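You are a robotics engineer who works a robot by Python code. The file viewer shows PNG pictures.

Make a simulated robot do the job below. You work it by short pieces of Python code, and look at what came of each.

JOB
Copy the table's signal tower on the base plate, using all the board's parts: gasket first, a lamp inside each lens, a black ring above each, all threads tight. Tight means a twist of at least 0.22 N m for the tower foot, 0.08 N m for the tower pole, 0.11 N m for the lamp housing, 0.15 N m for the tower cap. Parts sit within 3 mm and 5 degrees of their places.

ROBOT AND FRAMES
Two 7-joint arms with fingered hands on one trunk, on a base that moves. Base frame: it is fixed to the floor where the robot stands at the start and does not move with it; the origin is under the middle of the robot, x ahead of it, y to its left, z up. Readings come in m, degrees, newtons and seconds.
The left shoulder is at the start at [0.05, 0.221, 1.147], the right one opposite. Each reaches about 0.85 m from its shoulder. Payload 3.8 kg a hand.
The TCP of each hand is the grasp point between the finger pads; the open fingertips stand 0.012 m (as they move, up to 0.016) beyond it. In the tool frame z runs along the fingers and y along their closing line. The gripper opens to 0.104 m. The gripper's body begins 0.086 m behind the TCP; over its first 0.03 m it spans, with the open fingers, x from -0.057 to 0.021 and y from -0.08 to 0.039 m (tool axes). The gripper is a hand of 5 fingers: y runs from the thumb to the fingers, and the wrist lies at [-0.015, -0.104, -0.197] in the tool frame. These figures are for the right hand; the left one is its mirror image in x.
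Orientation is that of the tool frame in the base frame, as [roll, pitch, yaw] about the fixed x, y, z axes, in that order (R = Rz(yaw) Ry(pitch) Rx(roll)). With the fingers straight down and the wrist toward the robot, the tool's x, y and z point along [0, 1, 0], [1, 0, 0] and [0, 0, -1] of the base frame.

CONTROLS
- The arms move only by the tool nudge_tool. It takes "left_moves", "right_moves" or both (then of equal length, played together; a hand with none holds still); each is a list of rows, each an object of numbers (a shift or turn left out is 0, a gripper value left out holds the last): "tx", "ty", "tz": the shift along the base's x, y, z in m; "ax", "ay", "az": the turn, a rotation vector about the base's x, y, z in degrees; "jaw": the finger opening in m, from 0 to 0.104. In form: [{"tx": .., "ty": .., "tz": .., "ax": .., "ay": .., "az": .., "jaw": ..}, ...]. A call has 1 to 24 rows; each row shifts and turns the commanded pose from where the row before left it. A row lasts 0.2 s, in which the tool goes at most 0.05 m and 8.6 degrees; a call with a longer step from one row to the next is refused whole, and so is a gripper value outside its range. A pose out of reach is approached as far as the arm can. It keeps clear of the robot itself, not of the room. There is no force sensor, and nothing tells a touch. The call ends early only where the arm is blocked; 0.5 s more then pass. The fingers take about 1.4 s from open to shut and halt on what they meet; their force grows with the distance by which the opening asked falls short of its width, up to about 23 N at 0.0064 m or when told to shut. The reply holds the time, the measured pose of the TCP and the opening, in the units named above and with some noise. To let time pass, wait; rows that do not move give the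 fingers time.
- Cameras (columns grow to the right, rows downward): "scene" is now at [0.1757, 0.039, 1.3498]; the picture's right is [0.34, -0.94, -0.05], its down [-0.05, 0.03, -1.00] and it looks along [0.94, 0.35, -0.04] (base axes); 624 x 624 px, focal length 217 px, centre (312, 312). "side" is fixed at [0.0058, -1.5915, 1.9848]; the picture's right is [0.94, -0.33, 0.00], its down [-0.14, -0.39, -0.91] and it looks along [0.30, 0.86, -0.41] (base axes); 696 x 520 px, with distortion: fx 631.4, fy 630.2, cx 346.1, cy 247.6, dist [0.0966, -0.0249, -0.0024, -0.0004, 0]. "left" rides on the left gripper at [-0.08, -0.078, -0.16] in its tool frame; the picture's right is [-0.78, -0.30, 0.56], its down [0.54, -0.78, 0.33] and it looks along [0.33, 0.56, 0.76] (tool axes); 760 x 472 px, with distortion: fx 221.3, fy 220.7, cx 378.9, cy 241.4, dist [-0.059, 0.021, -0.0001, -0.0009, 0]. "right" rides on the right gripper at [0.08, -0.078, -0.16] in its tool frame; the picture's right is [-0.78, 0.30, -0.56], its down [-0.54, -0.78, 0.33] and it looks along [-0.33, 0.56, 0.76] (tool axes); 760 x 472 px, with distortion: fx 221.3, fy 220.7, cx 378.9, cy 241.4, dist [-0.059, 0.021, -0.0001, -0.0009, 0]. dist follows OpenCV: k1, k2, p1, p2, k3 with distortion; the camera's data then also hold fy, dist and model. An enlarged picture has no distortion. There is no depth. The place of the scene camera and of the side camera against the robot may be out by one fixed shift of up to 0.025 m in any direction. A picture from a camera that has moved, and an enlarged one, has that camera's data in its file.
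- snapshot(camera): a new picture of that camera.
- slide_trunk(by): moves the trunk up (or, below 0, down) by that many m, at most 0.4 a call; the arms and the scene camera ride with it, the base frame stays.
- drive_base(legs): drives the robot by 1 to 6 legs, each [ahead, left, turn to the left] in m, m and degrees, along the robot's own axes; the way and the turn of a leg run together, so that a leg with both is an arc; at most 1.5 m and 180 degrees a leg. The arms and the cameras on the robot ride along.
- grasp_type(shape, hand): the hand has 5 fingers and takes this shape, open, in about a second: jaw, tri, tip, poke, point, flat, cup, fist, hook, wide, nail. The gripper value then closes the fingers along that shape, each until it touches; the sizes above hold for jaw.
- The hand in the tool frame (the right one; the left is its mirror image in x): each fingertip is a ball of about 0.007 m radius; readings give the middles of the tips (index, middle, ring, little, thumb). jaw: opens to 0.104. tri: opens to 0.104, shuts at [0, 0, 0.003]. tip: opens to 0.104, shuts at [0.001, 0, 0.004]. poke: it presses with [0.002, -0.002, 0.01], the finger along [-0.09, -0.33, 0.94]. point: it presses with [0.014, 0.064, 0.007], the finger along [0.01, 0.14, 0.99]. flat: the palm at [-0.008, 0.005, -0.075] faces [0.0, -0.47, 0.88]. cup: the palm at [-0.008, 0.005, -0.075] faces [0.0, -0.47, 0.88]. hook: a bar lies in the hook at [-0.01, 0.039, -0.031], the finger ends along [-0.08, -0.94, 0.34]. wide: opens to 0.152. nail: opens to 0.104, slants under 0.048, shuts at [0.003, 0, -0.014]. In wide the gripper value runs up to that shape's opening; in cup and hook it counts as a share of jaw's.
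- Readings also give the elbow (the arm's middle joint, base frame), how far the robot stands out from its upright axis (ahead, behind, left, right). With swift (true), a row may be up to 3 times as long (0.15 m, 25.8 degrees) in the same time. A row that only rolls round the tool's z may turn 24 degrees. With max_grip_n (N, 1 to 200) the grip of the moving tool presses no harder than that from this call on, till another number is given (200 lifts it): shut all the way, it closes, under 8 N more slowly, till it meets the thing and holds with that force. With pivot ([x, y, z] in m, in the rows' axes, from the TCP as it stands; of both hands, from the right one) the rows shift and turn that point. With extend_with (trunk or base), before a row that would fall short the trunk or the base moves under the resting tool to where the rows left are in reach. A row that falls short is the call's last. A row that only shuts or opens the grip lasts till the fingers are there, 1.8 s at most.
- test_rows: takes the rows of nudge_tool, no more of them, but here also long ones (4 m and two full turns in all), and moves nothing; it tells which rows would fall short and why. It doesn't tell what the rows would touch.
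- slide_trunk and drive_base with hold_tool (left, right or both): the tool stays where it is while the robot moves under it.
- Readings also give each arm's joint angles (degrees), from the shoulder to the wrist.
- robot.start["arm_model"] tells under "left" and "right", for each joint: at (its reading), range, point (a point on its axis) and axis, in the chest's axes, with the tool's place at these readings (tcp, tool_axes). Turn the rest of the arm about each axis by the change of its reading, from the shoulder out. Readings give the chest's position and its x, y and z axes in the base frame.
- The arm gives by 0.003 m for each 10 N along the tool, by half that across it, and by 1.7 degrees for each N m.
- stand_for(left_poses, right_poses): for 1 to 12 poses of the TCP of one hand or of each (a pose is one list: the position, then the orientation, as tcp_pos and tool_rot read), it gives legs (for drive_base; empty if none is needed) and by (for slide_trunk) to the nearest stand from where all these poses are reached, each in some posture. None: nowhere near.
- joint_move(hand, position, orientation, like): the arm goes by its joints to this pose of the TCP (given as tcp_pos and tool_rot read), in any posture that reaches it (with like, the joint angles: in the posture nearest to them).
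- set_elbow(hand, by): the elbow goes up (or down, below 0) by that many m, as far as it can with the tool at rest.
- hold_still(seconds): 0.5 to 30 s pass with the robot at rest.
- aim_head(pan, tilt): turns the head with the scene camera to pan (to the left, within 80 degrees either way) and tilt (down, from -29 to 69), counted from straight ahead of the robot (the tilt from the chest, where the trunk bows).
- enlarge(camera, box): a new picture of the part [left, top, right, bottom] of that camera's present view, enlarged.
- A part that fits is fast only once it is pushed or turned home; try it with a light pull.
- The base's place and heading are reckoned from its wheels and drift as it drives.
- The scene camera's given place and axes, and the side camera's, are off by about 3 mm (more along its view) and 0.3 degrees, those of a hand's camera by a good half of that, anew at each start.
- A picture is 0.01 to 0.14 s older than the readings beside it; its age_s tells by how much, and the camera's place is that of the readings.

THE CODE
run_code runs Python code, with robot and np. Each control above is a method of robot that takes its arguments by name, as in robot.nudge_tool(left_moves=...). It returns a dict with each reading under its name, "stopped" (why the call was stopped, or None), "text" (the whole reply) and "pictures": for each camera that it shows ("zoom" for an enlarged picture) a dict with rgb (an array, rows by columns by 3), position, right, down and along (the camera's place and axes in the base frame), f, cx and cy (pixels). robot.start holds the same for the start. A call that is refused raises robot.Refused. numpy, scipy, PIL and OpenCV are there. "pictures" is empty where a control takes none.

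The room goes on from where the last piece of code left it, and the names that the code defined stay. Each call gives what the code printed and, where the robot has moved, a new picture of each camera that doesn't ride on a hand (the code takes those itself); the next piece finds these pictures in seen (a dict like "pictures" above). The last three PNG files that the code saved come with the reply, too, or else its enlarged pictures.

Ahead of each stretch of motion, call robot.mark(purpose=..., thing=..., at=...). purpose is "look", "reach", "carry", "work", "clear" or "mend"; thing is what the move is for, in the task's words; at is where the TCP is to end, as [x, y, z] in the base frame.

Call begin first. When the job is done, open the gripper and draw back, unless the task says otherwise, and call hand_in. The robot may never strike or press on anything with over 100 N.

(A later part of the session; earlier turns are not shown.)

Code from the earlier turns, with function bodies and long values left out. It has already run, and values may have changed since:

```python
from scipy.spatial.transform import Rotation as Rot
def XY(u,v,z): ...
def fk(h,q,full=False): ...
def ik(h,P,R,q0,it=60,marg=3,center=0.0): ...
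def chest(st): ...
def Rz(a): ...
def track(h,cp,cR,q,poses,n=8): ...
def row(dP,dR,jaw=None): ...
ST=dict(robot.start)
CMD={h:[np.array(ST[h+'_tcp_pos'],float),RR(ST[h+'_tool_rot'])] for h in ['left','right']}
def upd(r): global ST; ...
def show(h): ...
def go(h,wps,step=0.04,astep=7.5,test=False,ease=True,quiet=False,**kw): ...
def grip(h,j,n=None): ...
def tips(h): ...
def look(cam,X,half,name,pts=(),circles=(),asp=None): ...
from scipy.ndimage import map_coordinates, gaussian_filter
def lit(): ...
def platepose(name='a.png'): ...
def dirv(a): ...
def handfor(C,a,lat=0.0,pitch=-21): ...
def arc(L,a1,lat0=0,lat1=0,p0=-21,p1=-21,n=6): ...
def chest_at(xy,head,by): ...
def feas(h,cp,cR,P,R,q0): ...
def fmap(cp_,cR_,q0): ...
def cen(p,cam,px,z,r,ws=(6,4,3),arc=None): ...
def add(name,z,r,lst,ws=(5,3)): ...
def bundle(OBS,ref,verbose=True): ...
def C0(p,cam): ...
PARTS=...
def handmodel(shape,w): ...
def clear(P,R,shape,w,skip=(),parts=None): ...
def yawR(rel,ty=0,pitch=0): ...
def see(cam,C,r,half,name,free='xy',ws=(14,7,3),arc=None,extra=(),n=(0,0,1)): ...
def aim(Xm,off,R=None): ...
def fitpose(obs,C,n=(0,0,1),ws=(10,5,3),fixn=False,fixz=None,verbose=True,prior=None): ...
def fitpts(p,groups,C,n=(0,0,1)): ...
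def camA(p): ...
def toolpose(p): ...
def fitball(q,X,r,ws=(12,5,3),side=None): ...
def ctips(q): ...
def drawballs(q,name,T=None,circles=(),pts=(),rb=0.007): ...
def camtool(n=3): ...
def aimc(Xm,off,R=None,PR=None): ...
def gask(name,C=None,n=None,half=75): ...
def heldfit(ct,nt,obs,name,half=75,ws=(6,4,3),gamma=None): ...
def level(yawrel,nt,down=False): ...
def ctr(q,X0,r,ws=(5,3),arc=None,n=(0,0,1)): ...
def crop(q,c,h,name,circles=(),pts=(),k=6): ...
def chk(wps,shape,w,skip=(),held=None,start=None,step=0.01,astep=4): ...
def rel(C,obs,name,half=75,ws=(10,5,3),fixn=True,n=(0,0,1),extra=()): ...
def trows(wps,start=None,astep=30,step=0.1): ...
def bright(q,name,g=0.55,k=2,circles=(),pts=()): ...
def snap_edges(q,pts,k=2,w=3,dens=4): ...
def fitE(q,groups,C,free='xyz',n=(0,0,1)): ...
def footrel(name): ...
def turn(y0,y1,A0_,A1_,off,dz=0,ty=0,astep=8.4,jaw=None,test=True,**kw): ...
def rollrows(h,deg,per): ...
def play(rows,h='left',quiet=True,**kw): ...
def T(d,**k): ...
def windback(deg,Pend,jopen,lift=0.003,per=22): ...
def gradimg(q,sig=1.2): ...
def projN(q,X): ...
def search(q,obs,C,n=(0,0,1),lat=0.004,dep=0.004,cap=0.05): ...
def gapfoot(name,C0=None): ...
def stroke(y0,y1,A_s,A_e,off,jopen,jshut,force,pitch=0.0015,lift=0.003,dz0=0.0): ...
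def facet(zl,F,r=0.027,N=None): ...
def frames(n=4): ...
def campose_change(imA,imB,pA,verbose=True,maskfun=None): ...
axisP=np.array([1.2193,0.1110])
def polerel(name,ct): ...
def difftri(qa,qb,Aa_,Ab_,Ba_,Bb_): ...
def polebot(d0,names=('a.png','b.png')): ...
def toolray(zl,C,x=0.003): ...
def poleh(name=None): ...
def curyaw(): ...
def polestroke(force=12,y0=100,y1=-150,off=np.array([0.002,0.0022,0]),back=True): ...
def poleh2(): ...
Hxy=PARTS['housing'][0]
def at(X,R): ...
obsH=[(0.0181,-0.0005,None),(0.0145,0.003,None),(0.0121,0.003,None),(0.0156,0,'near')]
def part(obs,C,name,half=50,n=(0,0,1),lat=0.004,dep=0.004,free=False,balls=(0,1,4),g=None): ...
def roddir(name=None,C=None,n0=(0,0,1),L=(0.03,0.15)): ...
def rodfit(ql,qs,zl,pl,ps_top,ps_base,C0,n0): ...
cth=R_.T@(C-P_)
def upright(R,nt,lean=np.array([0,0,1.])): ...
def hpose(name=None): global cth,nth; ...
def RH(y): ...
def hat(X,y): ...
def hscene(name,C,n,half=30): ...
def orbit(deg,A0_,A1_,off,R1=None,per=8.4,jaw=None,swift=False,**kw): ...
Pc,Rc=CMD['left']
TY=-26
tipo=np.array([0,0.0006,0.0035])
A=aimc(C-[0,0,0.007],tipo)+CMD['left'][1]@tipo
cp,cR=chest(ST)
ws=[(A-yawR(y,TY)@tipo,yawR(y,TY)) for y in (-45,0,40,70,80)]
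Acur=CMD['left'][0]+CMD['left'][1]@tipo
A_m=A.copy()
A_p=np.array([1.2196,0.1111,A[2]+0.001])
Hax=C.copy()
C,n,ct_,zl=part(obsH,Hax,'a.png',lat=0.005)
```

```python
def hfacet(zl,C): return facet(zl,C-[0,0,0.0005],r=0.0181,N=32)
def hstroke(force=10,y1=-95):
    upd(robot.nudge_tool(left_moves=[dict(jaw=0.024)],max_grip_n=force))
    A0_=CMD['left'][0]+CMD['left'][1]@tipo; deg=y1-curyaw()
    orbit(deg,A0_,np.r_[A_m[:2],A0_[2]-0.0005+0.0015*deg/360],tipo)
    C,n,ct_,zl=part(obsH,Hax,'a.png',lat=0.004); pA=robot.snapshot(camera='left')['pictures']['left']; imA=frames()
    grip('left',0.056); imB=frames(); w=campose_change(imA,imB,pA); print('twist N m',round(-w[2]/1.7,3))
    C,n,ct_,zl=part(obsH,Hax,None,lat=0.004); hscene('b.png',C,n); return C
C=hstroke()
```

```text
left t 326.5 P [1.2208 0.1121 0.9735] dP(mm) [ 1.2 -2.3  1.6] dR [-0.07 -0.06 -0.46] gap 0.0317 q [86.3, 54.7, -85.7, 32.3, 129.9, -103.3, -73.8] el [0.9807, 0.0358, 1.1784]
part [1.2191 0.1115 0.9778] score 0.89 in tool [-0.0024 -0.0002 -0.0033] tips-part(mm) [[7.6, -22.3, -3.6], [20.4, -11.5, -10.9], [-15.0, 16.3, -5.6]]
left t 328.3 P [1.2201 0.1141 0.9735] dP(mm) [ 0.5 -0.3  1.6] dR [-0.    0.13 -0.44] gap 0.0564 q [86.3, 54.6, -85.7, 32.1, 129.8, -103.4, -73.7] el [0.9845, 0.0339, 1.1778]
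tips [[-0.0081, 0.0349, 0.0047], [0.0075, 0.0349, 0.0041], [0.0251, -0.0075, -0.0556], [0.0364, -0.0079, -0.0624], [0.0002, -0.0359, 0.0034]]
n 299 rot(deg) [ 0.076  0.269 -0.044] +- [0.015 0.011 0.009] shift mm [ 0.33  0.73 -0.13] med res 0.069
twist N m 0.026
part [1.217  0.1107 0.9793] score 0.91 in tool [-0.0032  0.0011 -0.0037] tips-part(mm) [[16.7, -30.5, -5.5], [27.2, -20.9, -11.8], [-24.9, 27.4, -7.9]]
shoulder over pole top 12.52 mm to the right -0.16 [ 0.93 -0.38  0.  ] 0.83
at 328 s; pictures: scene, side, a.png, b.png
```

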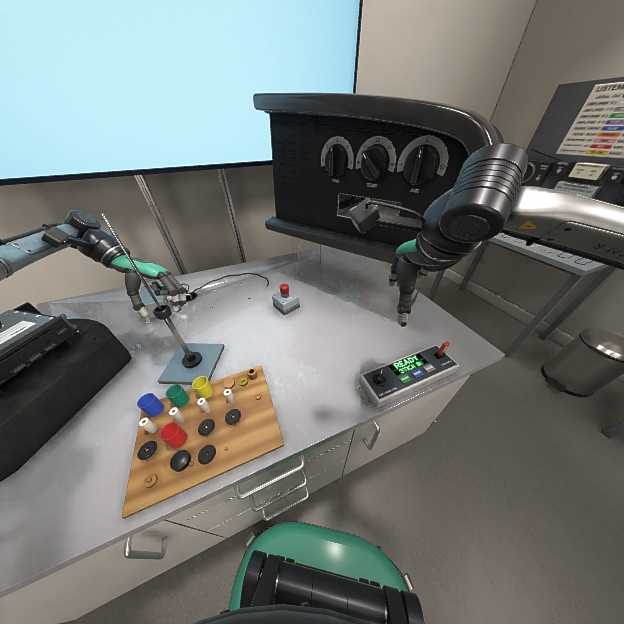

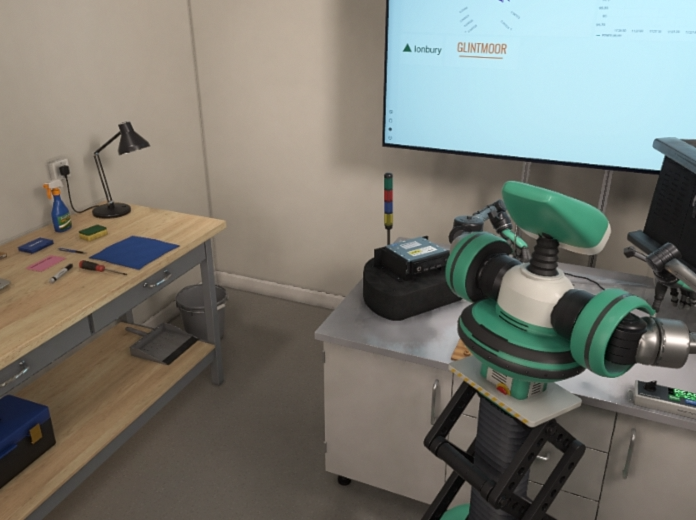

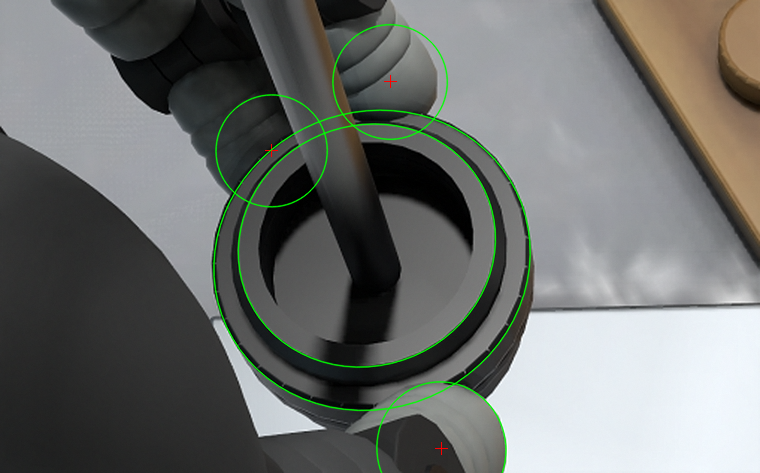

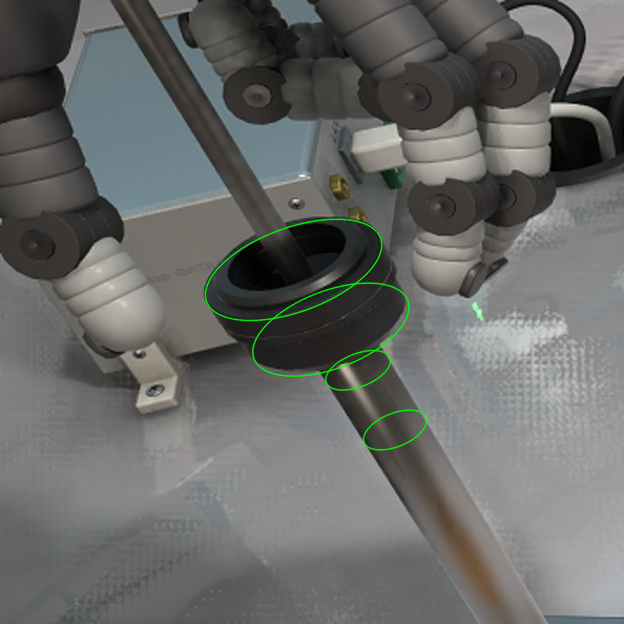

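```python
def hback():
    Acur=CMD['left'][0]+CMD['left'][1]@tipo
    orbit(75-curyaw(),Acur,np.r_[A_p[:2],Acur[2]+0.0005],tipo,R1=yawR(75,TY))
    return part(obsH,Hax,None,lat=0.005)
Hax=C.copy(); Hax[:2]=axisP
hback(); C=hstroke()
```

```text
left t 333.2 P [1.2185 0.1086 0.9738] dP(mm) [-0.1 -1.2  1.4] dR [ 0.05 -0.08 -0.4 ] gap 0.0561 q [78.7, 76.1, -82.4, 113.4, 42.8, -102.3, 151.2] el [0.8791, 0.0648, 1.1837]
part [1.2199 0.1142 0.98  ] score 0.9 in tool [-0.0041  0.0001 -0.0045] tips-part(mm) [[-12.7, 33.3, -6.4], [-24.1, 25.8, -12.9], [17.8, -30.5, -8.3]]
left t 339.6 P [1.2195 0.1139 0.9713] dP(mm) [-0.1 -0.5  0.1] dR [ 0.   -0.27 -0.21] gap 0.0307 q [87.5, 55.8, -88.7, 34.1, 132.2, -102.0, -73.6] el [0.9763, 0.0381, 1.1743]
part [1.2182 0.1104 0.9786] score 0.9 in tool [-0.0034 -0.0001 -0.0048] tips-part(mm) [[8.9, -21.0, -6.0], [20.6, -11.1, -13.4], [-15.1, 17.1, -8.6]]
left t 341.2 P [1.2191 0.1143 0.9716] dP(mm) [-0.5 -0.1  0.4] dR [ 0.07 -0.21 -0.16] gap 0.0561 q [87.6, 55.8, -88.7, 34.0, 132.1, -102.0, -73.6] el [0.9761, 0.0396, 1.1799]
tips [[-0.0083, 0.0351, 0.0036], [0.0093, 0.0355, 0.0046], [0.0252, -0.0079, -0.0564], [0.0372, -0.0083, -0.0618], [-0.0005, -0.036, 0.0028]]
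n 298 rot(deg) [ 0.233  0.131 -0.154] +- [0.016 0.01  0.009] shift mm [ 0.36 -0.09  0.86] med res 0.077
twist N m 0.091
part [1.2183 0.1098 0.9787] score 0.91 in tool [-0.0035  0.0011 -0.0045] tips-part(mm) [[17.1, -30.4, -5.2], [28.8, -20.4, -13.8], [-25.4, 27.0, -8.0]]
shoulder over pole top 11.85 mm to the right -0.17 [ 0.93 -0.38  0.  ] 0.83
at 341 s; pictures: scene, side, a.png, b.png
```

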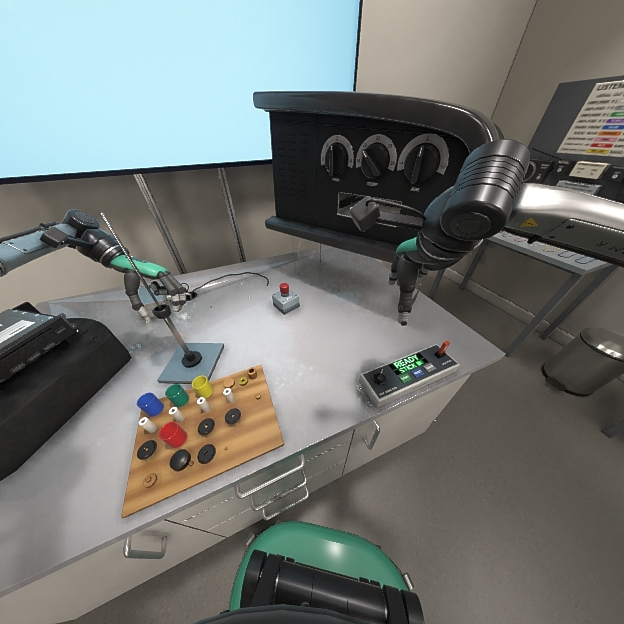

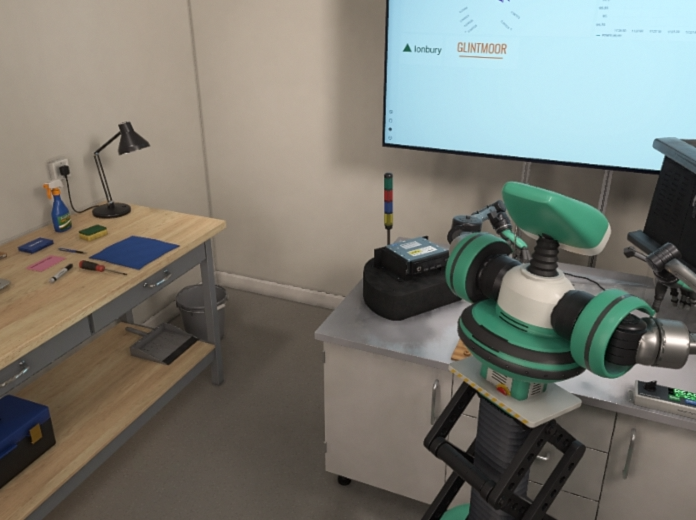

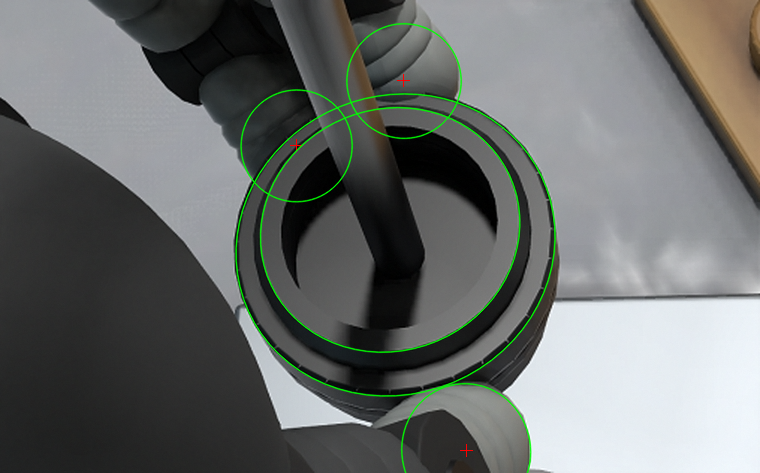

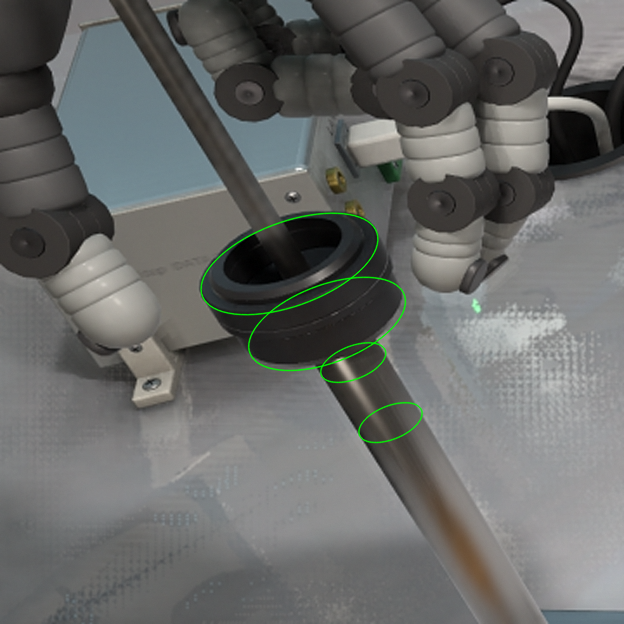

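```python
def hback(dz=0.0015):
    Acur=CMD['left'][0]+CMD['left'][1]@tipo
    orbit(75-curyaw(),Acur,np.r_[A_p[:2],Acur[2]+dz],tipo,R1=yawR(75,TY))
    return part(obsH,Hax,None,lat=0.005)
hback(); C=hstroke(12)
```

```text
left t 346.1 P [1.2185 0.1096 0.9724] dP(mm) [-0.1 -0.2 -0.3] dR [ 0.   0.  -0.5] gap 0.056 q [76.6, 75.8, -80.3, 113.2, 42.3, -102.6, 150.7] el [0.8757, 0.0663, 1.1774]
part [1.2181 0.112  0.9784] score 0.89 in tool [-0.0038  0.0005 -0.004 ] tips-part(mm) [[-12.1, 33.2, -4.8], [-25.4, 25.4, -13.5], [19.5, -30.9, -7.6]]
left t 352.6 P [1.2205 0.1117 0.9724] dP(mm) [ 0.9 -2.7  0.9] dR [ 0.27 -0.16 -0.64] gap 0.0285 q [84.8, 55.1, -82.6, 33.3, 127.8, -102.9, -73.4] el [0.9806, 0.0323, 1.1756]
part [1.2182 0.1104 0.9769] score 0.89 in tool [-0.0032 -0.0008 -0.0039] tips-part(mm) [[9.3, -21.5, -5.7], [20.5, -11.2, -12.5], [-14.3, 17.2, -8.0]]
left t 354.3 P [1.2203 0.1127 0.9711] dP(mm) [ 0.7 -1.7 -0.4] dR [ 0.34 -0.23 -0.54] gap 0.0559 q [84.7, 55.2, -82.6, 33.5, 127.8, -102.8, -73.3] el [0.9797, 0.036, 1.1727]
tips [[-0.0088, 0.0345, 0.0043], [0.0094, 0.0345, 0.0045], [0.0247, -0.007, -0.0556], [0.0361, -0.0086, -0.0619], [-0.0005, -0.0355, 0.0026]]
n 300 rot(deg) [0.039 0.032 0.006] +- [0.008 0.006 0.004] shift mm [-0.78  0.29 -0.73] med res 0.046
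twist N m -0.003
part [1.2184 0.1098 0.9777] score 0.91 in tool [-0.003   0.0004 -0.0047] tips-part(mm) [[16.1, -31.4, -5.5], [28.2, -20.5, -13.6], [-24.7, 26.0, -7.6]]
shoulder over pole top 11.27 mm to the right -0.15 [ 0.93 -0.38  0.  ] 0.84
at 354 s; pictures: scene, side, a.png, b.png
```

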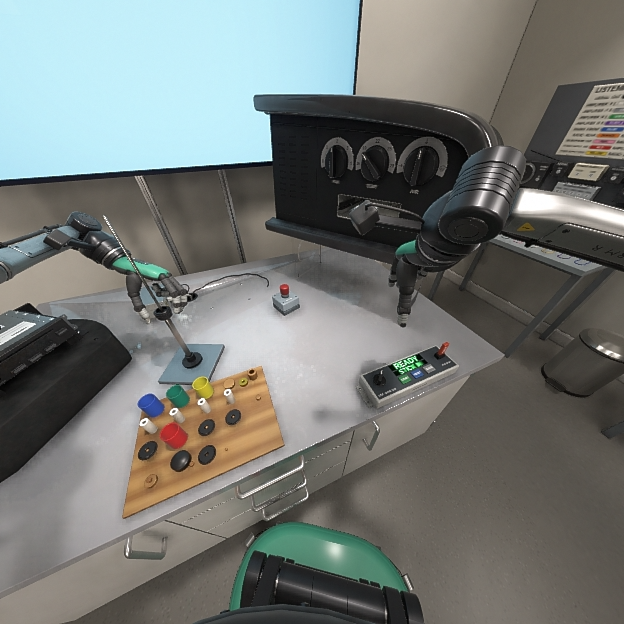

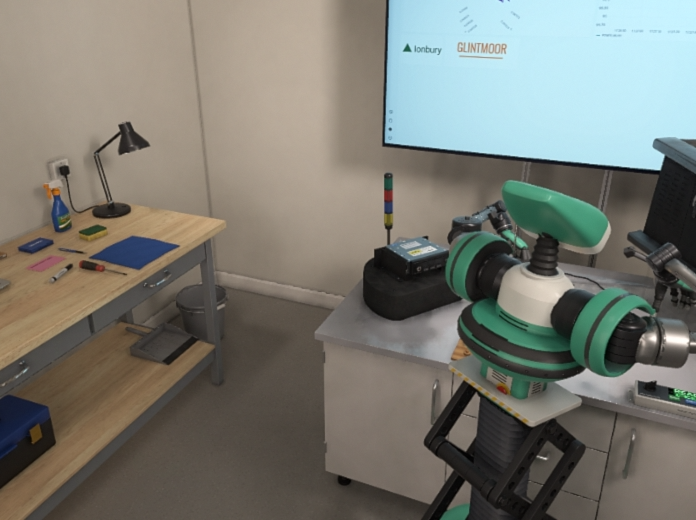

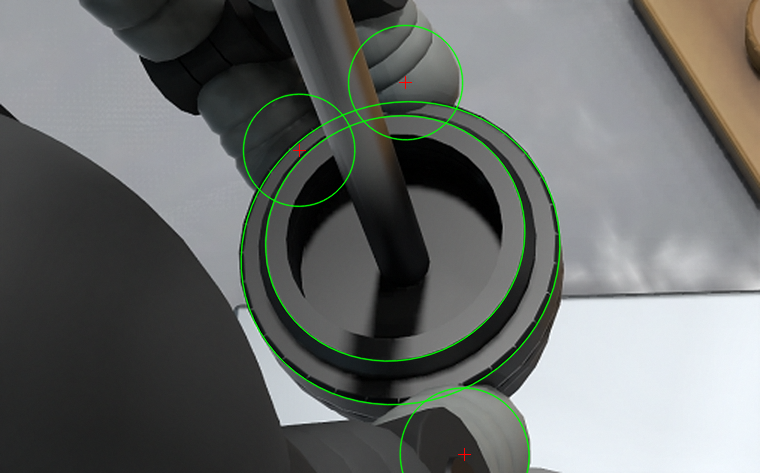

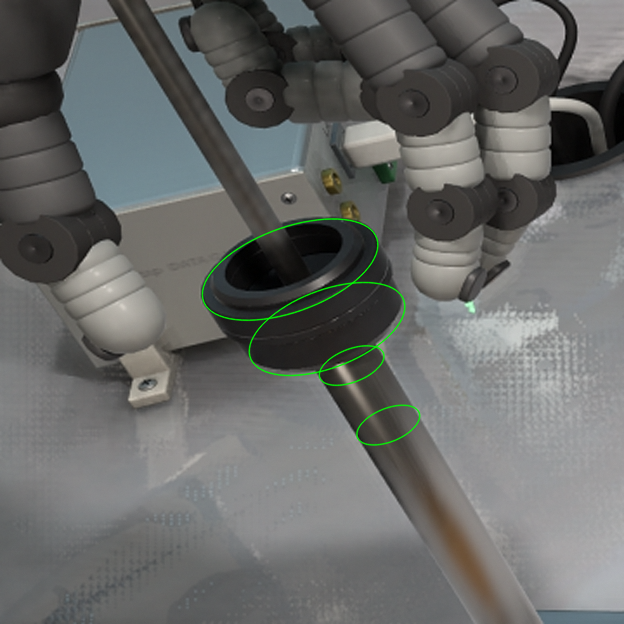

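```python
hback(0.002); C=hstroke(12)
```

```text
left t 359.1 P [1.2189 0.1077 0.9735] dP(mm) [ 0.3 -2.1 -0. ] dR [-0.04 -0.27 -0.19] gap 0.056 q [83.3, 76.4, -86.5, 113.8, 44.0, -102.3, 151.8] el [0.8781, 0.0665, 1.1832]
part [1.2201 0.1125 0.9773] score 0.89 in tool [-0.0034  0.0004 -0.003 ] tips-part(mm) [[-11.6, 33.1, -4.3], [-24.6, 25.4, -11.0], [19.3, -30.3, -6.2]]
left t 366.0 P [1.2199 0.1137 0.9709] dP(mm) [ 0.3 -0.7 -1.4] dR [ 0.   -0.13 -0.56] gap 0.0311 q [86.2, 55.2, -85.2, 33.0, 129.7, -103.1, -73.6] el [0.9819, 0.037, 1.1752]
part [1.2185 0.1114 0.9762] score 0.89 in tool [-0.0029 -0.0002 -0.0033] tips-part(mm) [[8.3, -22.6, -4.0], [20.8, -11.7, -9.9], [-14.5, 15.6, -6.1]]
left t 367.5 P [1.22   0.114  0.9708] dP(mm) [ 0.4 -0.4 -1.5] dR [-0.13 -0.12 -0.41] gap 0.0556 q [86.1, 55.3, -85.2, 33.1, 129.8, -103.1, -73.5] el [0.9803, 0.0368, 1.1745]
tips [[-0.0098, 0.0358, 0.0043], [0.0083, 0.0344, 0.0043], [0.025, -0.0069, -0.0574], [0.0363, -0.0077, -0.0636], [-0.0003, -0.0358, 0.0035]]
n 300 rot(deg) [-0.077  0.03   0.171] +- [0.011 0.009 0.005] shift mm [-0.86  1.   -0.48] med res 0.055
twist N m -0.1
part [1.2188 0.1113 0.9769] score 0.91 in tool [-0.0032  0.0015 -0.0039] tips-part(mm) [[16.0, -31.8, -4.3], [27.1, -19.9, -12.3], [-25.5, 27.2, -8.0]]
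shoulder over pole top 10.43 mm to the right -0.19 [ 0.93 -0.38  0.  ] 0.83
at 368 s; pictures: scene, side, a.png, b.png
```

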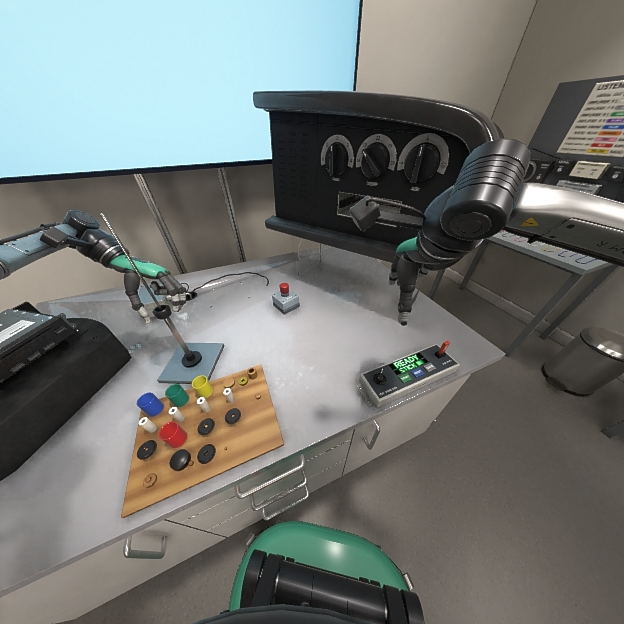

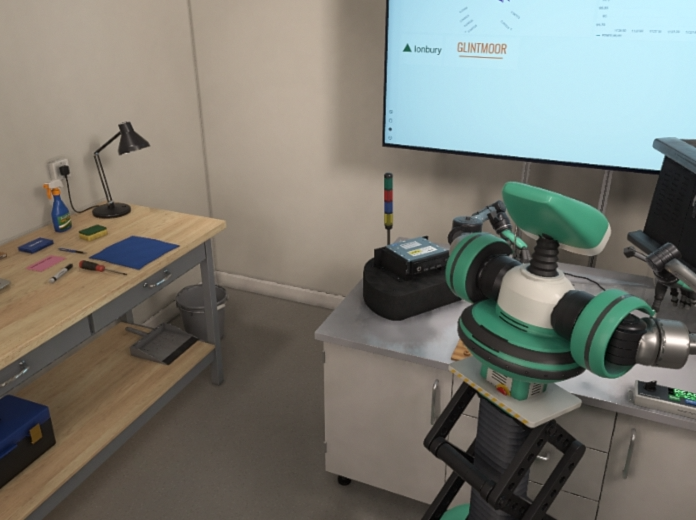

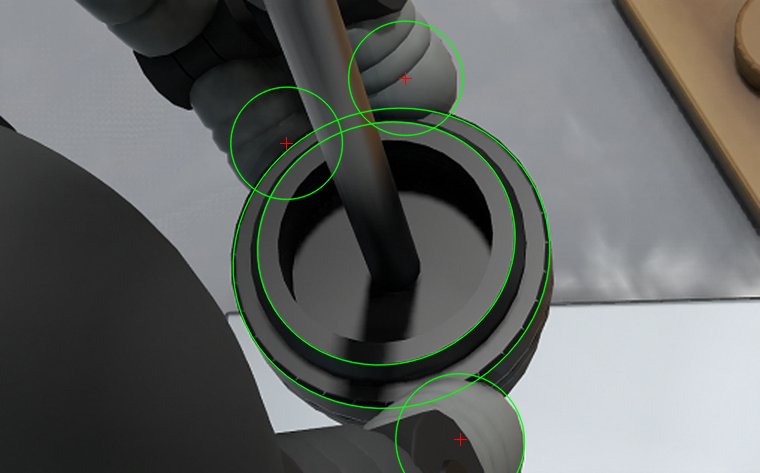

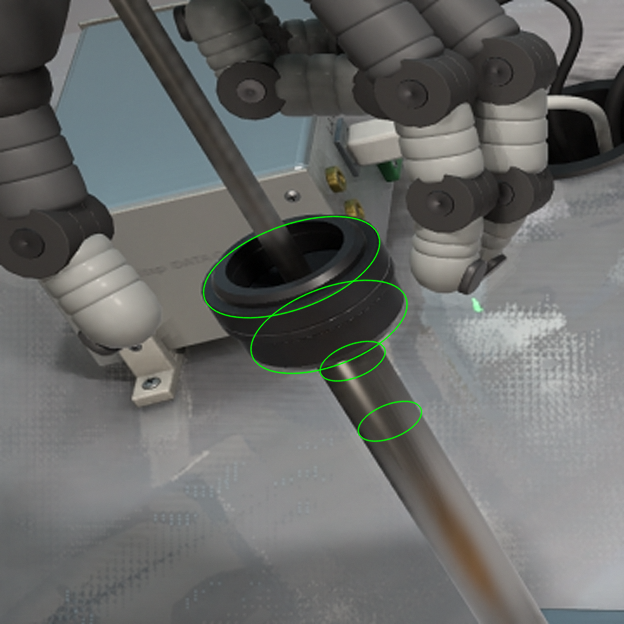

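```python
hback(0.0005); C=hstroke(12)
```

```text
left t 372.4 P [1.2184 0.1088 0.9719] dP(mm) [-0.2 -1.  -0.9] dR [ 0.21  0.01 -0.31] gap 0.0557 q [82.3, 76.4, -85.6, 113.6, 43.6, -102.2, 151.3] el [0.8784, 0.0661, 1.1805]
part [1.2194 0.1122 0.9782] score 0.9 in tool [-0.0035 -0.0008 -0.0039] tips-part(mm) [[-11.7, 35.9, -4.5], [-24.7, 26.1, -12.4], [18.9, -29.4, -8.1]]
left t 378.7 P [1.2193 0.112  0.9695] dP(mm) [-0.3 -2.4 -2.1] dR [ 0.   -0.13 -0.36] gap 0.0305 q [86.8, 55.6, -86.7, 33.8, 130.8, -102.5, -73.4] el [0.978, 0.0373, 1.1746]
part [1.2186 0.1102 0.9742] score 0.89 in tool [-0.0026  0.0002 -0.0045] tips-part(mm) [[7.4, -21.6, -5.2], [20.0, -11.8, -12.5], [-14.3, 15.7, -7.3]]
left t 380.5 P [1.2193 0.1148 0.969 ] dP(mm) [-0.3  0.4 -2.6] dR [ 0.14 -0.15 -0.3 ] gap 0.0556 q [86.8, 55.5, -86.7, 33.5, 130.7, -102.5, -73.4] el [0.9793, 0.0355, 1.1771]
tips [[-0.0091, 0.0356, 0.0045], [0.0084, 0.0349, 0.004], [0.0249, -0.0073, -0.0562], [0.0368, -0.0076, -0.0632], [0.0004, -0.0354, 0.0024]]
n 300 rot(deg) [0.071 0.166 0.126] +- [0.013 0.008 0.006] shift mm [ 0.66  0.88 -0.65] med res 0.06
twist N m -0.074
part [1.2175 0.1102 0.9761] score 0.9 in tool [-0.0042  0.0009 -0.0051] tips-part(mm) [[17.0, -31.4, -6.4], [28.3, -20.2, -13.7], [-23.9, 27.4, -8.8]]
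shoulder over pole top 9.65 mm to the right -0.37 [ 0.93 -0.38  0.  ] 0.84
at 380 s; pictures: scene, side, a.png, b.png
```

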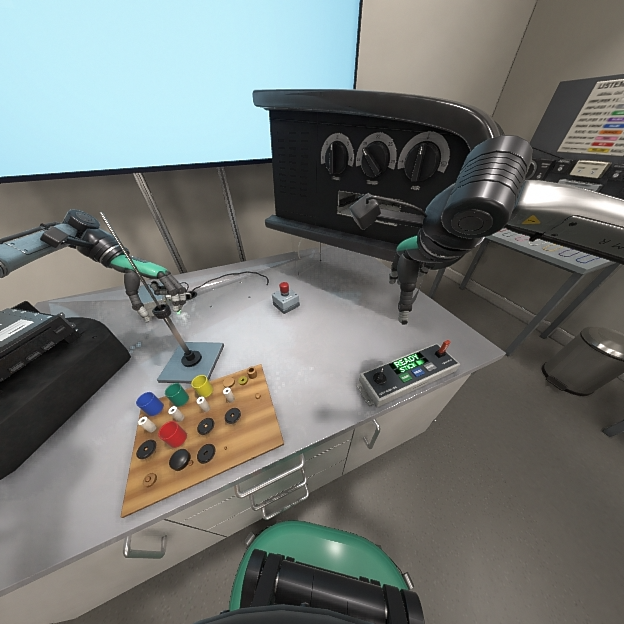

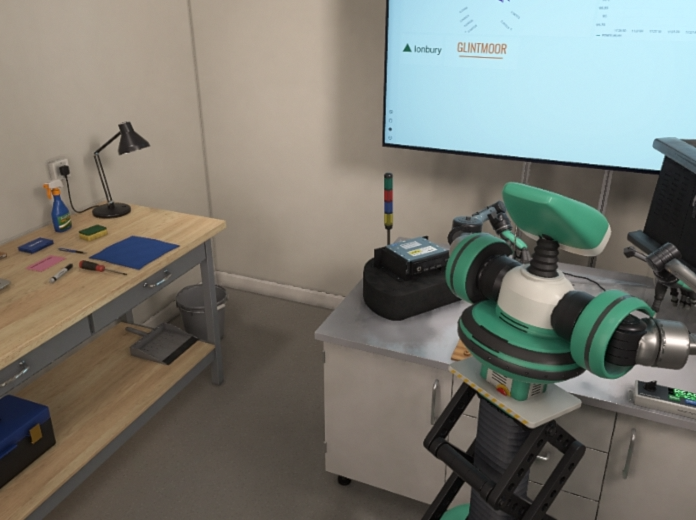

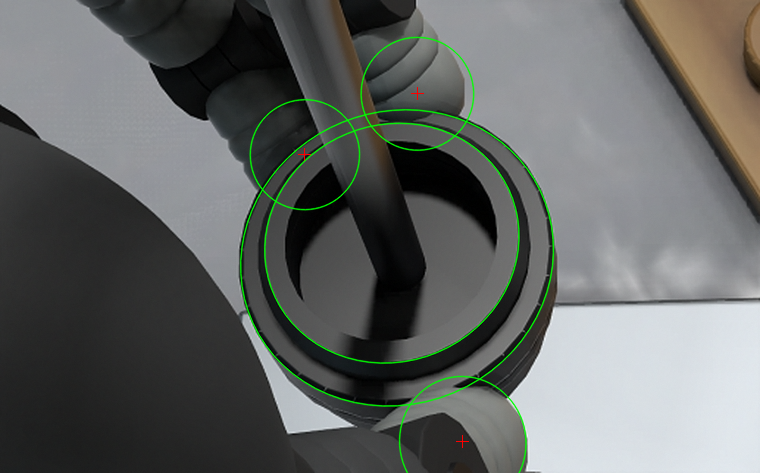

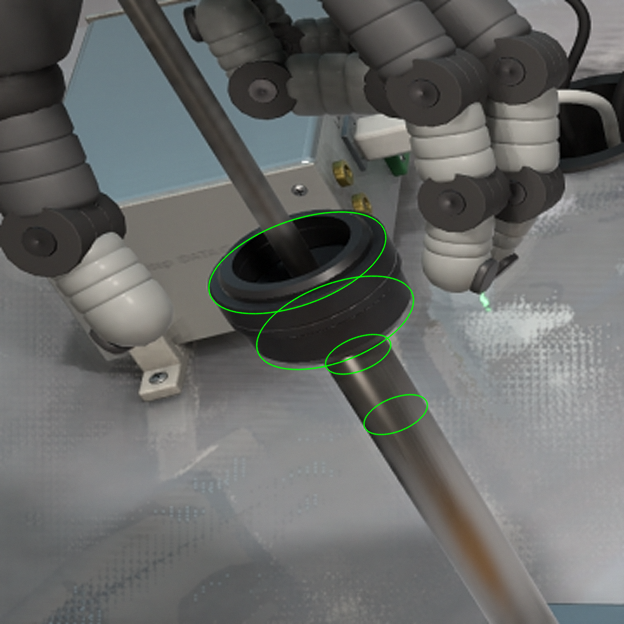

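```python
def ticks(zl,C,r=0.0179,o=-0.0003,N=32):
    """world phase (deg) of the bright facet seams on the housing's chamfer"""
    aa=np.radians(np.arange(0,360,0.25)); im=np.log(zl['rgb'].astype(float).mean(2)+8); tot=0
    for rr in (r-0.0001,r,r+0.0001):
        q=projN(zl,C+np.stack([rr*np.cos(aa),rr*np.sin(aa),o+0*aa],1)); pr=map_coordinates(im,[q[:,1]-.5,q[:,0]-.5],order=1); pr=pr-gaussian_filter(pr,10,mode='wrap'); tot=tot+(np.clip(pr,-0.3,0.3)*np.exp(1j*N*aa)).mean()
    return round(float(np.degrees(np.angle(tot))/N%(360/N)),1),round(abs(tot),3)
def hstroke(force=10,y1=-95):
    upd(robot.nudge_tool(left_moves=[dict(jaw=0.024)],max_grip_n=force))
    C,n,ct_,zl=part(obsH,Hax,None,lat=0.004); t0=ticks(zl,C)
    A0_=CMD['left'][0]+CMD['left'][1]@tipo; deg=y1-curyaw()
    orbit(deg,A0_,np.r_[A_m[:2],A0_[2]-0.0005+0.0015*deg/360],tipo)
    C,n,ct_,zl=part(obsH,Hax,'a.png',lat=0.004); t1=ticks(zl,C); print('ticks',t0,t1,'free turn would give',round((t0[0]+deg)%11.25,1),ST['left_fingertips'][:2],ST['left_fingertips'][4])
    pA=robot.snapshot(camera='left')['pictures']['left']; imA=frames()
    grip('left',0.056); imB=frames(); w=campose_change(imA,imB,pA); print('twist N m',round(-w[2]/1.7,3))
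    C,n,ct_,zl=part(obsH,Hax,None,lat=0.004); print(ticks(zl,C)); hscene('b.png',C,n); return C
Hax[2]=0.9765
hback(0.0015); C=hstroke(12)
```

```text
left t 385.4 P [1.2189 0.1098 0.9715] dP(mm) [ 0.3  0.  -1.6] dR [ 0.05 -0.08 -0.4 ] gap 0.0557 q [80.0, 76.1, -83.4, 113.5, 43.1, -102.4, 151.3] el [0.877, 0.0639, 1.18]
part [1.2195 0.1141 0.9751] score 0.9 in tool [-0.0029  0.0004 -0.0031] tips-part(mm) [[-11.2, 34.5, -4.0], [-24.3, 25.5, -11.3], [18.6, -30.6, -6.5]]
part [1.2205 0.1126 0.9774] score 0.89 in tool [-0.0031 -0.0007 -0.0033] tips-part(mm) [[-3.8, 22.6, -4.0], [-18.6, 15.4, -11.6], [11.5, -19.0, -6.8]]
left t 391.7 P [1.2213 0.1126 0.9711] dP(mm) [ 1.7 -1.8 -0.8] dR [-0.2  -0.18 -0.17] gap 0.0298 q [85.8, 55.0, -84.6, 32.8, 129.6, -103.0, -73.4] el [0.9822, 0.0348, 1.176]
part [1.2172 0.1095 0.9751] score 0.88 in tool [-0.0032 -0.0009 -0.0029] tips-part(mm) [[8.2, -21.6, -3.5], [21.7, -10.4, -10.9], [-14.5, 16.5, -6.5]]
ticks (9.7, np.float64(0.022)) (9.2, np.float64(0.03)) free turn would give 8.5 [[-0.0092, 0.0205, 0.0041], [0.0098, 0.0213, 0.003]] [0.0, -0.0229, 0.0026]
left t 393.4 P [1.2199 0.1137 0.9691] dP(mm) [ 0.3 -0.7 -2.8] dR [ 0.07 -0.07 -0.6 ] gap 0.0562 q [85.8, 55.3, -84.6, 33.3, 129.2, -102.9, -73.5] el [0.982, 0.0351, 1.1743]
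tips [[-0.0093, 0.0354, 0.0041], [0.0094, 0.0345, 0.0038], [0.0251, -0.0071, -0.0573], [0.0364, -0.0076, -0.0621], [0.0004, -0.0368, 0.0025]]
n 300 rot(deg) [ 0.235  0.339 -0.829] +- [0.015 0.01  0.007] shift mm [ 0.01  1.38 -0.8 ] med res 0.066
twist N m 0.487
part [1.2196 0.1096 0.9756] score 0.91 in tool [-0.0032  0.0015 -0.0043] tips-part(mm) [[15.9, -31.3, -4.8], [27.9, -19.3, -12.8], [-25.5, 28.6, -7.7]]
(9.1, np.float64(0.064))
shoulder over pole top 9.10 mm to the right -0.15 [ 0.93 -0.38  0.  ] 0.84
at 393 s; pictures: scene, side, a.png, b.png
```

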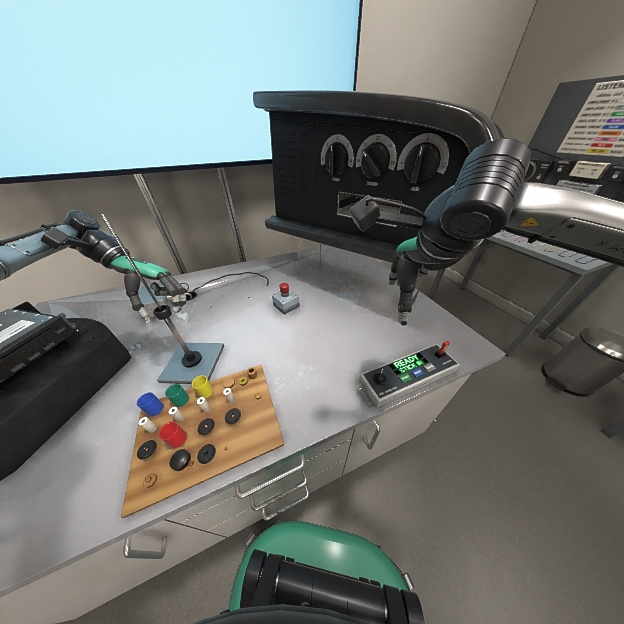

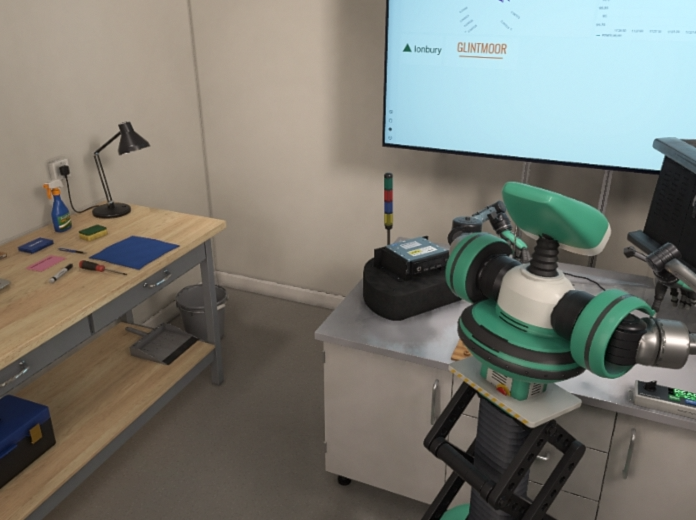

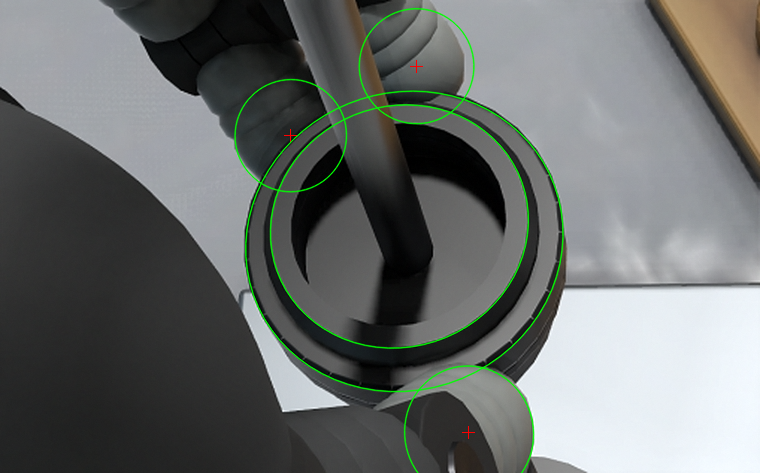

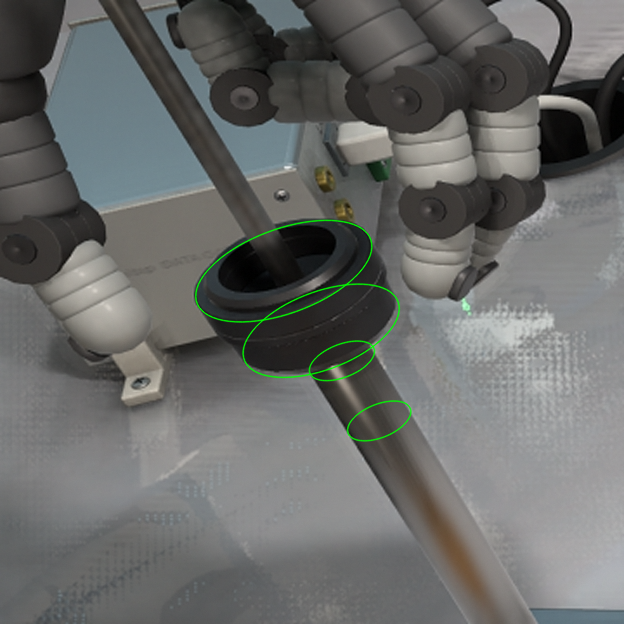

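```python
axisT=np.array([1.2197,0.1107]); zSh=0.974; zRod=1.1917
PARTS['tpole']=(axisT,0.007,0.80,0.965); PARTS['thous']=(axisT,0.0181,0.955,0.977); PARTS['trod']=(axisT,0.003,0.97,zRod); PARTS['hpeg']=(Hxy,0.006,0.772,0.780)
tipP=np.array([0,-0.0007,0.0035])
def armclear(q,cp,cR):
    pts=cp+fk('left',q,True)[2]@cR.T; a,b=pts[3],pts[5]; s=np.linspace(0,1,12)[:,None]; X=a+s*(b-a)
    dr=np.linalg.norm(X[:,:2]-axisT,axis=1); dz=np.maximum(X[:,2]-zRod,0); return float((np.hypot(dr,dz)).min()-0.05-0.018),pts[3]
def scan(name,z,w,tys=(-26,),gone=(),yaws=range(-180,136,15),shape='tip'):
    cp,cR=chest(ST); X=np.r_[PARTS[name][0],z]; out=[]
    q0,_=ik('left',cR.T@(X+[0,0,0.1]-cp),cR.T@yawR(-60,-26),np.array(ST['left_joint angles']),center=0.3)
    for ty in tys:
        for y in yaws:
            R=yawR(y,ty); c=clear(X-R@tipP,R,shape,w,skip=(name,)+tuple(gone)); c=[k for k in c if not(k[1]=='board' and k[2] in(0,7))]
            q=q0
            for yy in np.linspace(-60,y,6): q,e=ik('left',cR.T@(X-yawR(yy,ty)@tipP-cp),cR.T@yawR(yy,ty),q,marg=5)
            ac,el=armclear(q,cp,cR)
            if c[0][0]>2 and e<2e-3 and ac>0.01: out.append((ty,y,c[0][0],c[0][1],round(ac,2)))
    print(name,out)
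scan('brass',0.779,0.034)
scan('L4',0.805,0.032,gone=('brass',)); scan('L3',0.805,0.032,gone=('brass',)); scan('L1',0.805,0.032)
scan('yellow',0.808,0.05,gone=('brass','L4'))
scan('ring4',0.7835,0.05,gone=('brass','L4','yellow'))
```

```text
brass []
L4 [(-26, -180, 11.7, 'ring4', 0.09), (-26, -165, 12.3, 'ring4', 0.07), (-26, -150, 14.4, 'ring4', 0.04), (-26, -135, 15.3, 'thous', 0.01), (-26, -75, 8.9, 'L3', 0.04), (-26, -60, 6.4, 'yellow', 0.08), (-26, 45, 5.2, 'L3', 0.24), (-26, 60, 11.2, 'L3', 0.23), (-26, 105, 15.6, 'L3', 0.26)]
L3 [(-26, 90, 9.9, 'L2', 0.24), (-26, 105, 8.9, 'L4', 0.22)]
L1 []
yellow [(-26, -45, 4.1, 'green', 0.1), (-26, -30, 5.8, 'green', 0.13)]
ring4 [(-26, -180, 18.0, 'fpeg', 0.11), (-26, -165, 17.4, 'fpeg', 0.09), (-26, -150, 18.5, 'fpeg', 0.07), (-26, -135, 15.7, 'hpeg', 0.05), (-26, -120, 9.3, 'ring3', 0.03), (-26, -105, 3.3, 'ring3', 0.03), (-26, -60, 4.4, 'ring3', 0.12), (-26, -45, 4.8, 'L3', 0.16), (-26, -30, 5.2, 'L3', 0.2), (-26, 0, 8.5, 'ring3', 0.26), (-26, 15, 7.1, 'ring3', 0.27), (-26, 30, 7.1, 'ring3', 0.27), (-26, 45, 7.2, 'ring3', 0.26), (-26, 60, 3.4, 'ring3', 0.32)]
at 393 s; pictures: none, as the robot has not moved
```

```python
def scanv(name,z,w,tys=(-26,),gone=(),yaws=range(-180,181,15),shape='tip',pitch=0):
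    cp,cR=chest(ST); X=np.r_[PARTS[name][0],z]
    q0,_=ik('left',cR.T@(X+[0,0,0.1]-cp),cR.T@yawR(-60,-26),np.array(ST['left_joint angles']),center=0.3)
    for ty in tys:
        for y in yaws:
            R=yawR(y,ty,pitch); c=clear(X-R@tipP,R,shape,w,skip=(name,)+tuple(gone)); c=[k for k in c if not(k[1]=='board' and k[2] in(0,7))]
            q=q0
            for yy in np.linspace(-60,y,6): q,e=ik('left',cR.T@(X-yawR(yy,ty,pitch)@tipP-cp),cR.T@yawR(yy,ty,pitch),q,marg=5)
            ac,el=armclear(q,cp,cR); print(ty,y,c[:2],'ik',round(e,3),'arm',round(ac,3))
scanv('brass',0.779,0.032,tys=(-24,))
zs=look('scene',np.r_[PARTS['brass'][0],0.78],25,'a.png')
```

```text
-24 -180 [(-2.7, 'holder', 19), (16.9, 'disc', 7)] ik 0.0 arm 0.103
-24 -165 [(-2.7, 'holder', 19), (10.9, 'disc', 7)] ik 0.0 arm 0.081
-24 -150 [(-2.7, 'holder', 19), (4.8, 'disc', 7)] ik 0.0 arm 0.053
-24 -135 [(-5.2, 'holder', 20), (-1.0, 'disc', 7)] ik 0.0 arm 0.024
-24 -120 [(-5.5, 'disc', 7), (-5.2, 'holder', 20)] ik 0.0 arm -0.0
-24 -105 [(-24.0, 'thous', 23), (-12.9, 'tpole', 23)] ik 0.0 arm -0.017
-24 -90 [(-34.6, 'thous', 23), (-23.5, 'tpole', 23)] ik 0.0 arm -0.023
-24 -75 [(-12.7, 'thous', 23), (-10.5, 'holder', 2)] ik 0.0 arm -0.001
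-24 -60 [(-10.5, 'holder', 2), (4.8, 'disc', 7)] ik 0.0 arm 0.034
-24 -45 [(-6.7, 'holder', 0), (5.1, 'L4', 9)] ik 0.0 arm 0.071
-24 -30 [(-0.3, 'holder', 0), (1.2, 'L4', 10)] ik 0.0 arm 0.107
-24 -15 [(-0.2, 'L4', 10), (6.2, 'holder', 0)] ik 0.0 arm 0.14
-24 0 [(2.0, 'L4', 11), (5.2, 'yellow', 17)] ik 0.0 arm 0.171
-24 15 [(0.8, 'yellow', 17), (8.2, 'L4', 11)] ik 0.0 arm 0.197
-24 30 [(-2.9, 'L4', 15), (3.0, 'yellow', 17)] ik 0.0 arm 0.217
-24 45 [(-9.5, 'L4', 15), (-0.8, 'disc', 0)] ik 0.0 arm 0.228
-24 60 [(-7.1, 'L4', 16), (-5.9, 'disc', 0)] ik 0.0 arm 0.233
-24 75 [(-11.5, 'L4', 14), (-6.5, 'disc', 0)] ik 0.0 arm 0.254
-24 90 [(-8.0, 'holder', 7), (-5.8, 'L4', 14)] ik 0.0 arm 0.258
-24 105 [(-11.6, 'holder', 9), (-2.3, 'L4', 4)] ik 0.0 arm 0.254
-24 120 [(-11.6, 'holder', 9), (-3.7, 'L4', 4)] ik 0.026 arm 0.237
-24 135 [(-11.6, 'holder', 9), (2.3, 'L4', 4)] ik 0.051 arm 0.215
-24 150 [(-11.0, 'holder', 9), (8.7, 'L4', 2)] ik 0.055 arm 0.176
-24 165 [(-3.3, 'holder', 9), (16.7, 'L4', 2)] ik 0.072 arm 0.128
-24 180 [(-2.7, 'holder', 19), (16.9, 'disc', 7)] ik 0.095 arm 0.076
at 393 s; pictures: a.png
```

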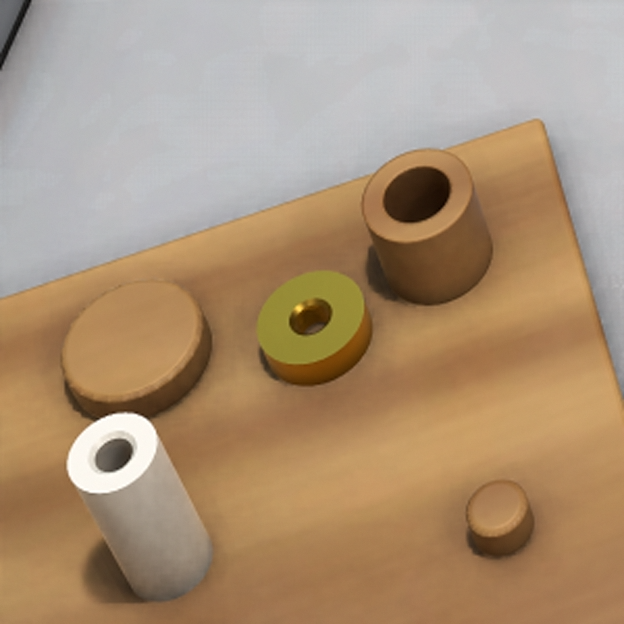

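```python
def uvd(a): return np.array([np.cos(np.radians(a+47.7)),np.sin(np.radians(a+47.7)),0])
def tp(X,y,ty,j=None,pitch=0):
    R=yawR(y,ty,pitch); return (np.array(X)-R@tipP,R)+(() if j is None else (j,))
Ac=CMD['left'][0]+CMD['left'][1]@tipP; Bxy=PARTS['brass'][0]
wp=[tp(Ac+[0,0,0.02],-70,-26,0.06),tp(Ac+[0,0,0.025]+0.01*uvd(45),-40,-26,0.06),tp(Ac+[0,0,0.02]+0.06*uvd(80),-15,-24,0.06),tp(XY(0.81,-0.775,0.965),0,-22,0.06),tp(XY(0.765,-0.90,0.89),5,-20,0.06),tp(np.r_[Bxy,0.86],5,-20,0.06)]
print(chk(wp,'tri',0.06)); print(clear(*wp[-1][:2],'tip',0.104))
for y in (0,5,10): print(y,clear(*tp(np.r_[Bxy,0.779],y,-20),'tip',0.03,skip=('brass',)), clear(*tp(np.r_[Bxy,0.779],y,-18),'tip',0.03,skip=('brass',)))
go('left',wp,test=True)
```

```text
[(11.1, 'thous', 0, 0.0), (18.6, 'trod', 26, 0.0), (22.7, 'tpole', 7, 0.0), (47.0, 'L4', 14, 0.96), (58.4, 'yellow', 7, 0.89)]
[(51.1, 'L4', 7), (60.6, 'yellow', 16), (71.7, 'holder', 0)]
0 [(-0.5, 'board', 7), (5.1, 'L4', 11), (11.2, 'yellow', 17)] [(-0.5, 'board', 7), (6.7, 'L4', 11), (11.9, 'holder', 0)]
5 [(-0.5, 'board', 7), (6.9, 'L4', 11), (8.3, 'yellow', 17)] [(-0.5, 'board', 7), (8.6, 'L4', 11), (11.4, 'yellow', 17)]
10 [(-0.5, 'board', 7), (6.7, 'yellow', 17), (9.1, 'L4', 11)] [(-0.5, 'board', 7), (9.7, 'yellow', 17), (10.9, 'L4', 11)]
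20 every row is in reach
at 393 s; pictures: scene, side
```

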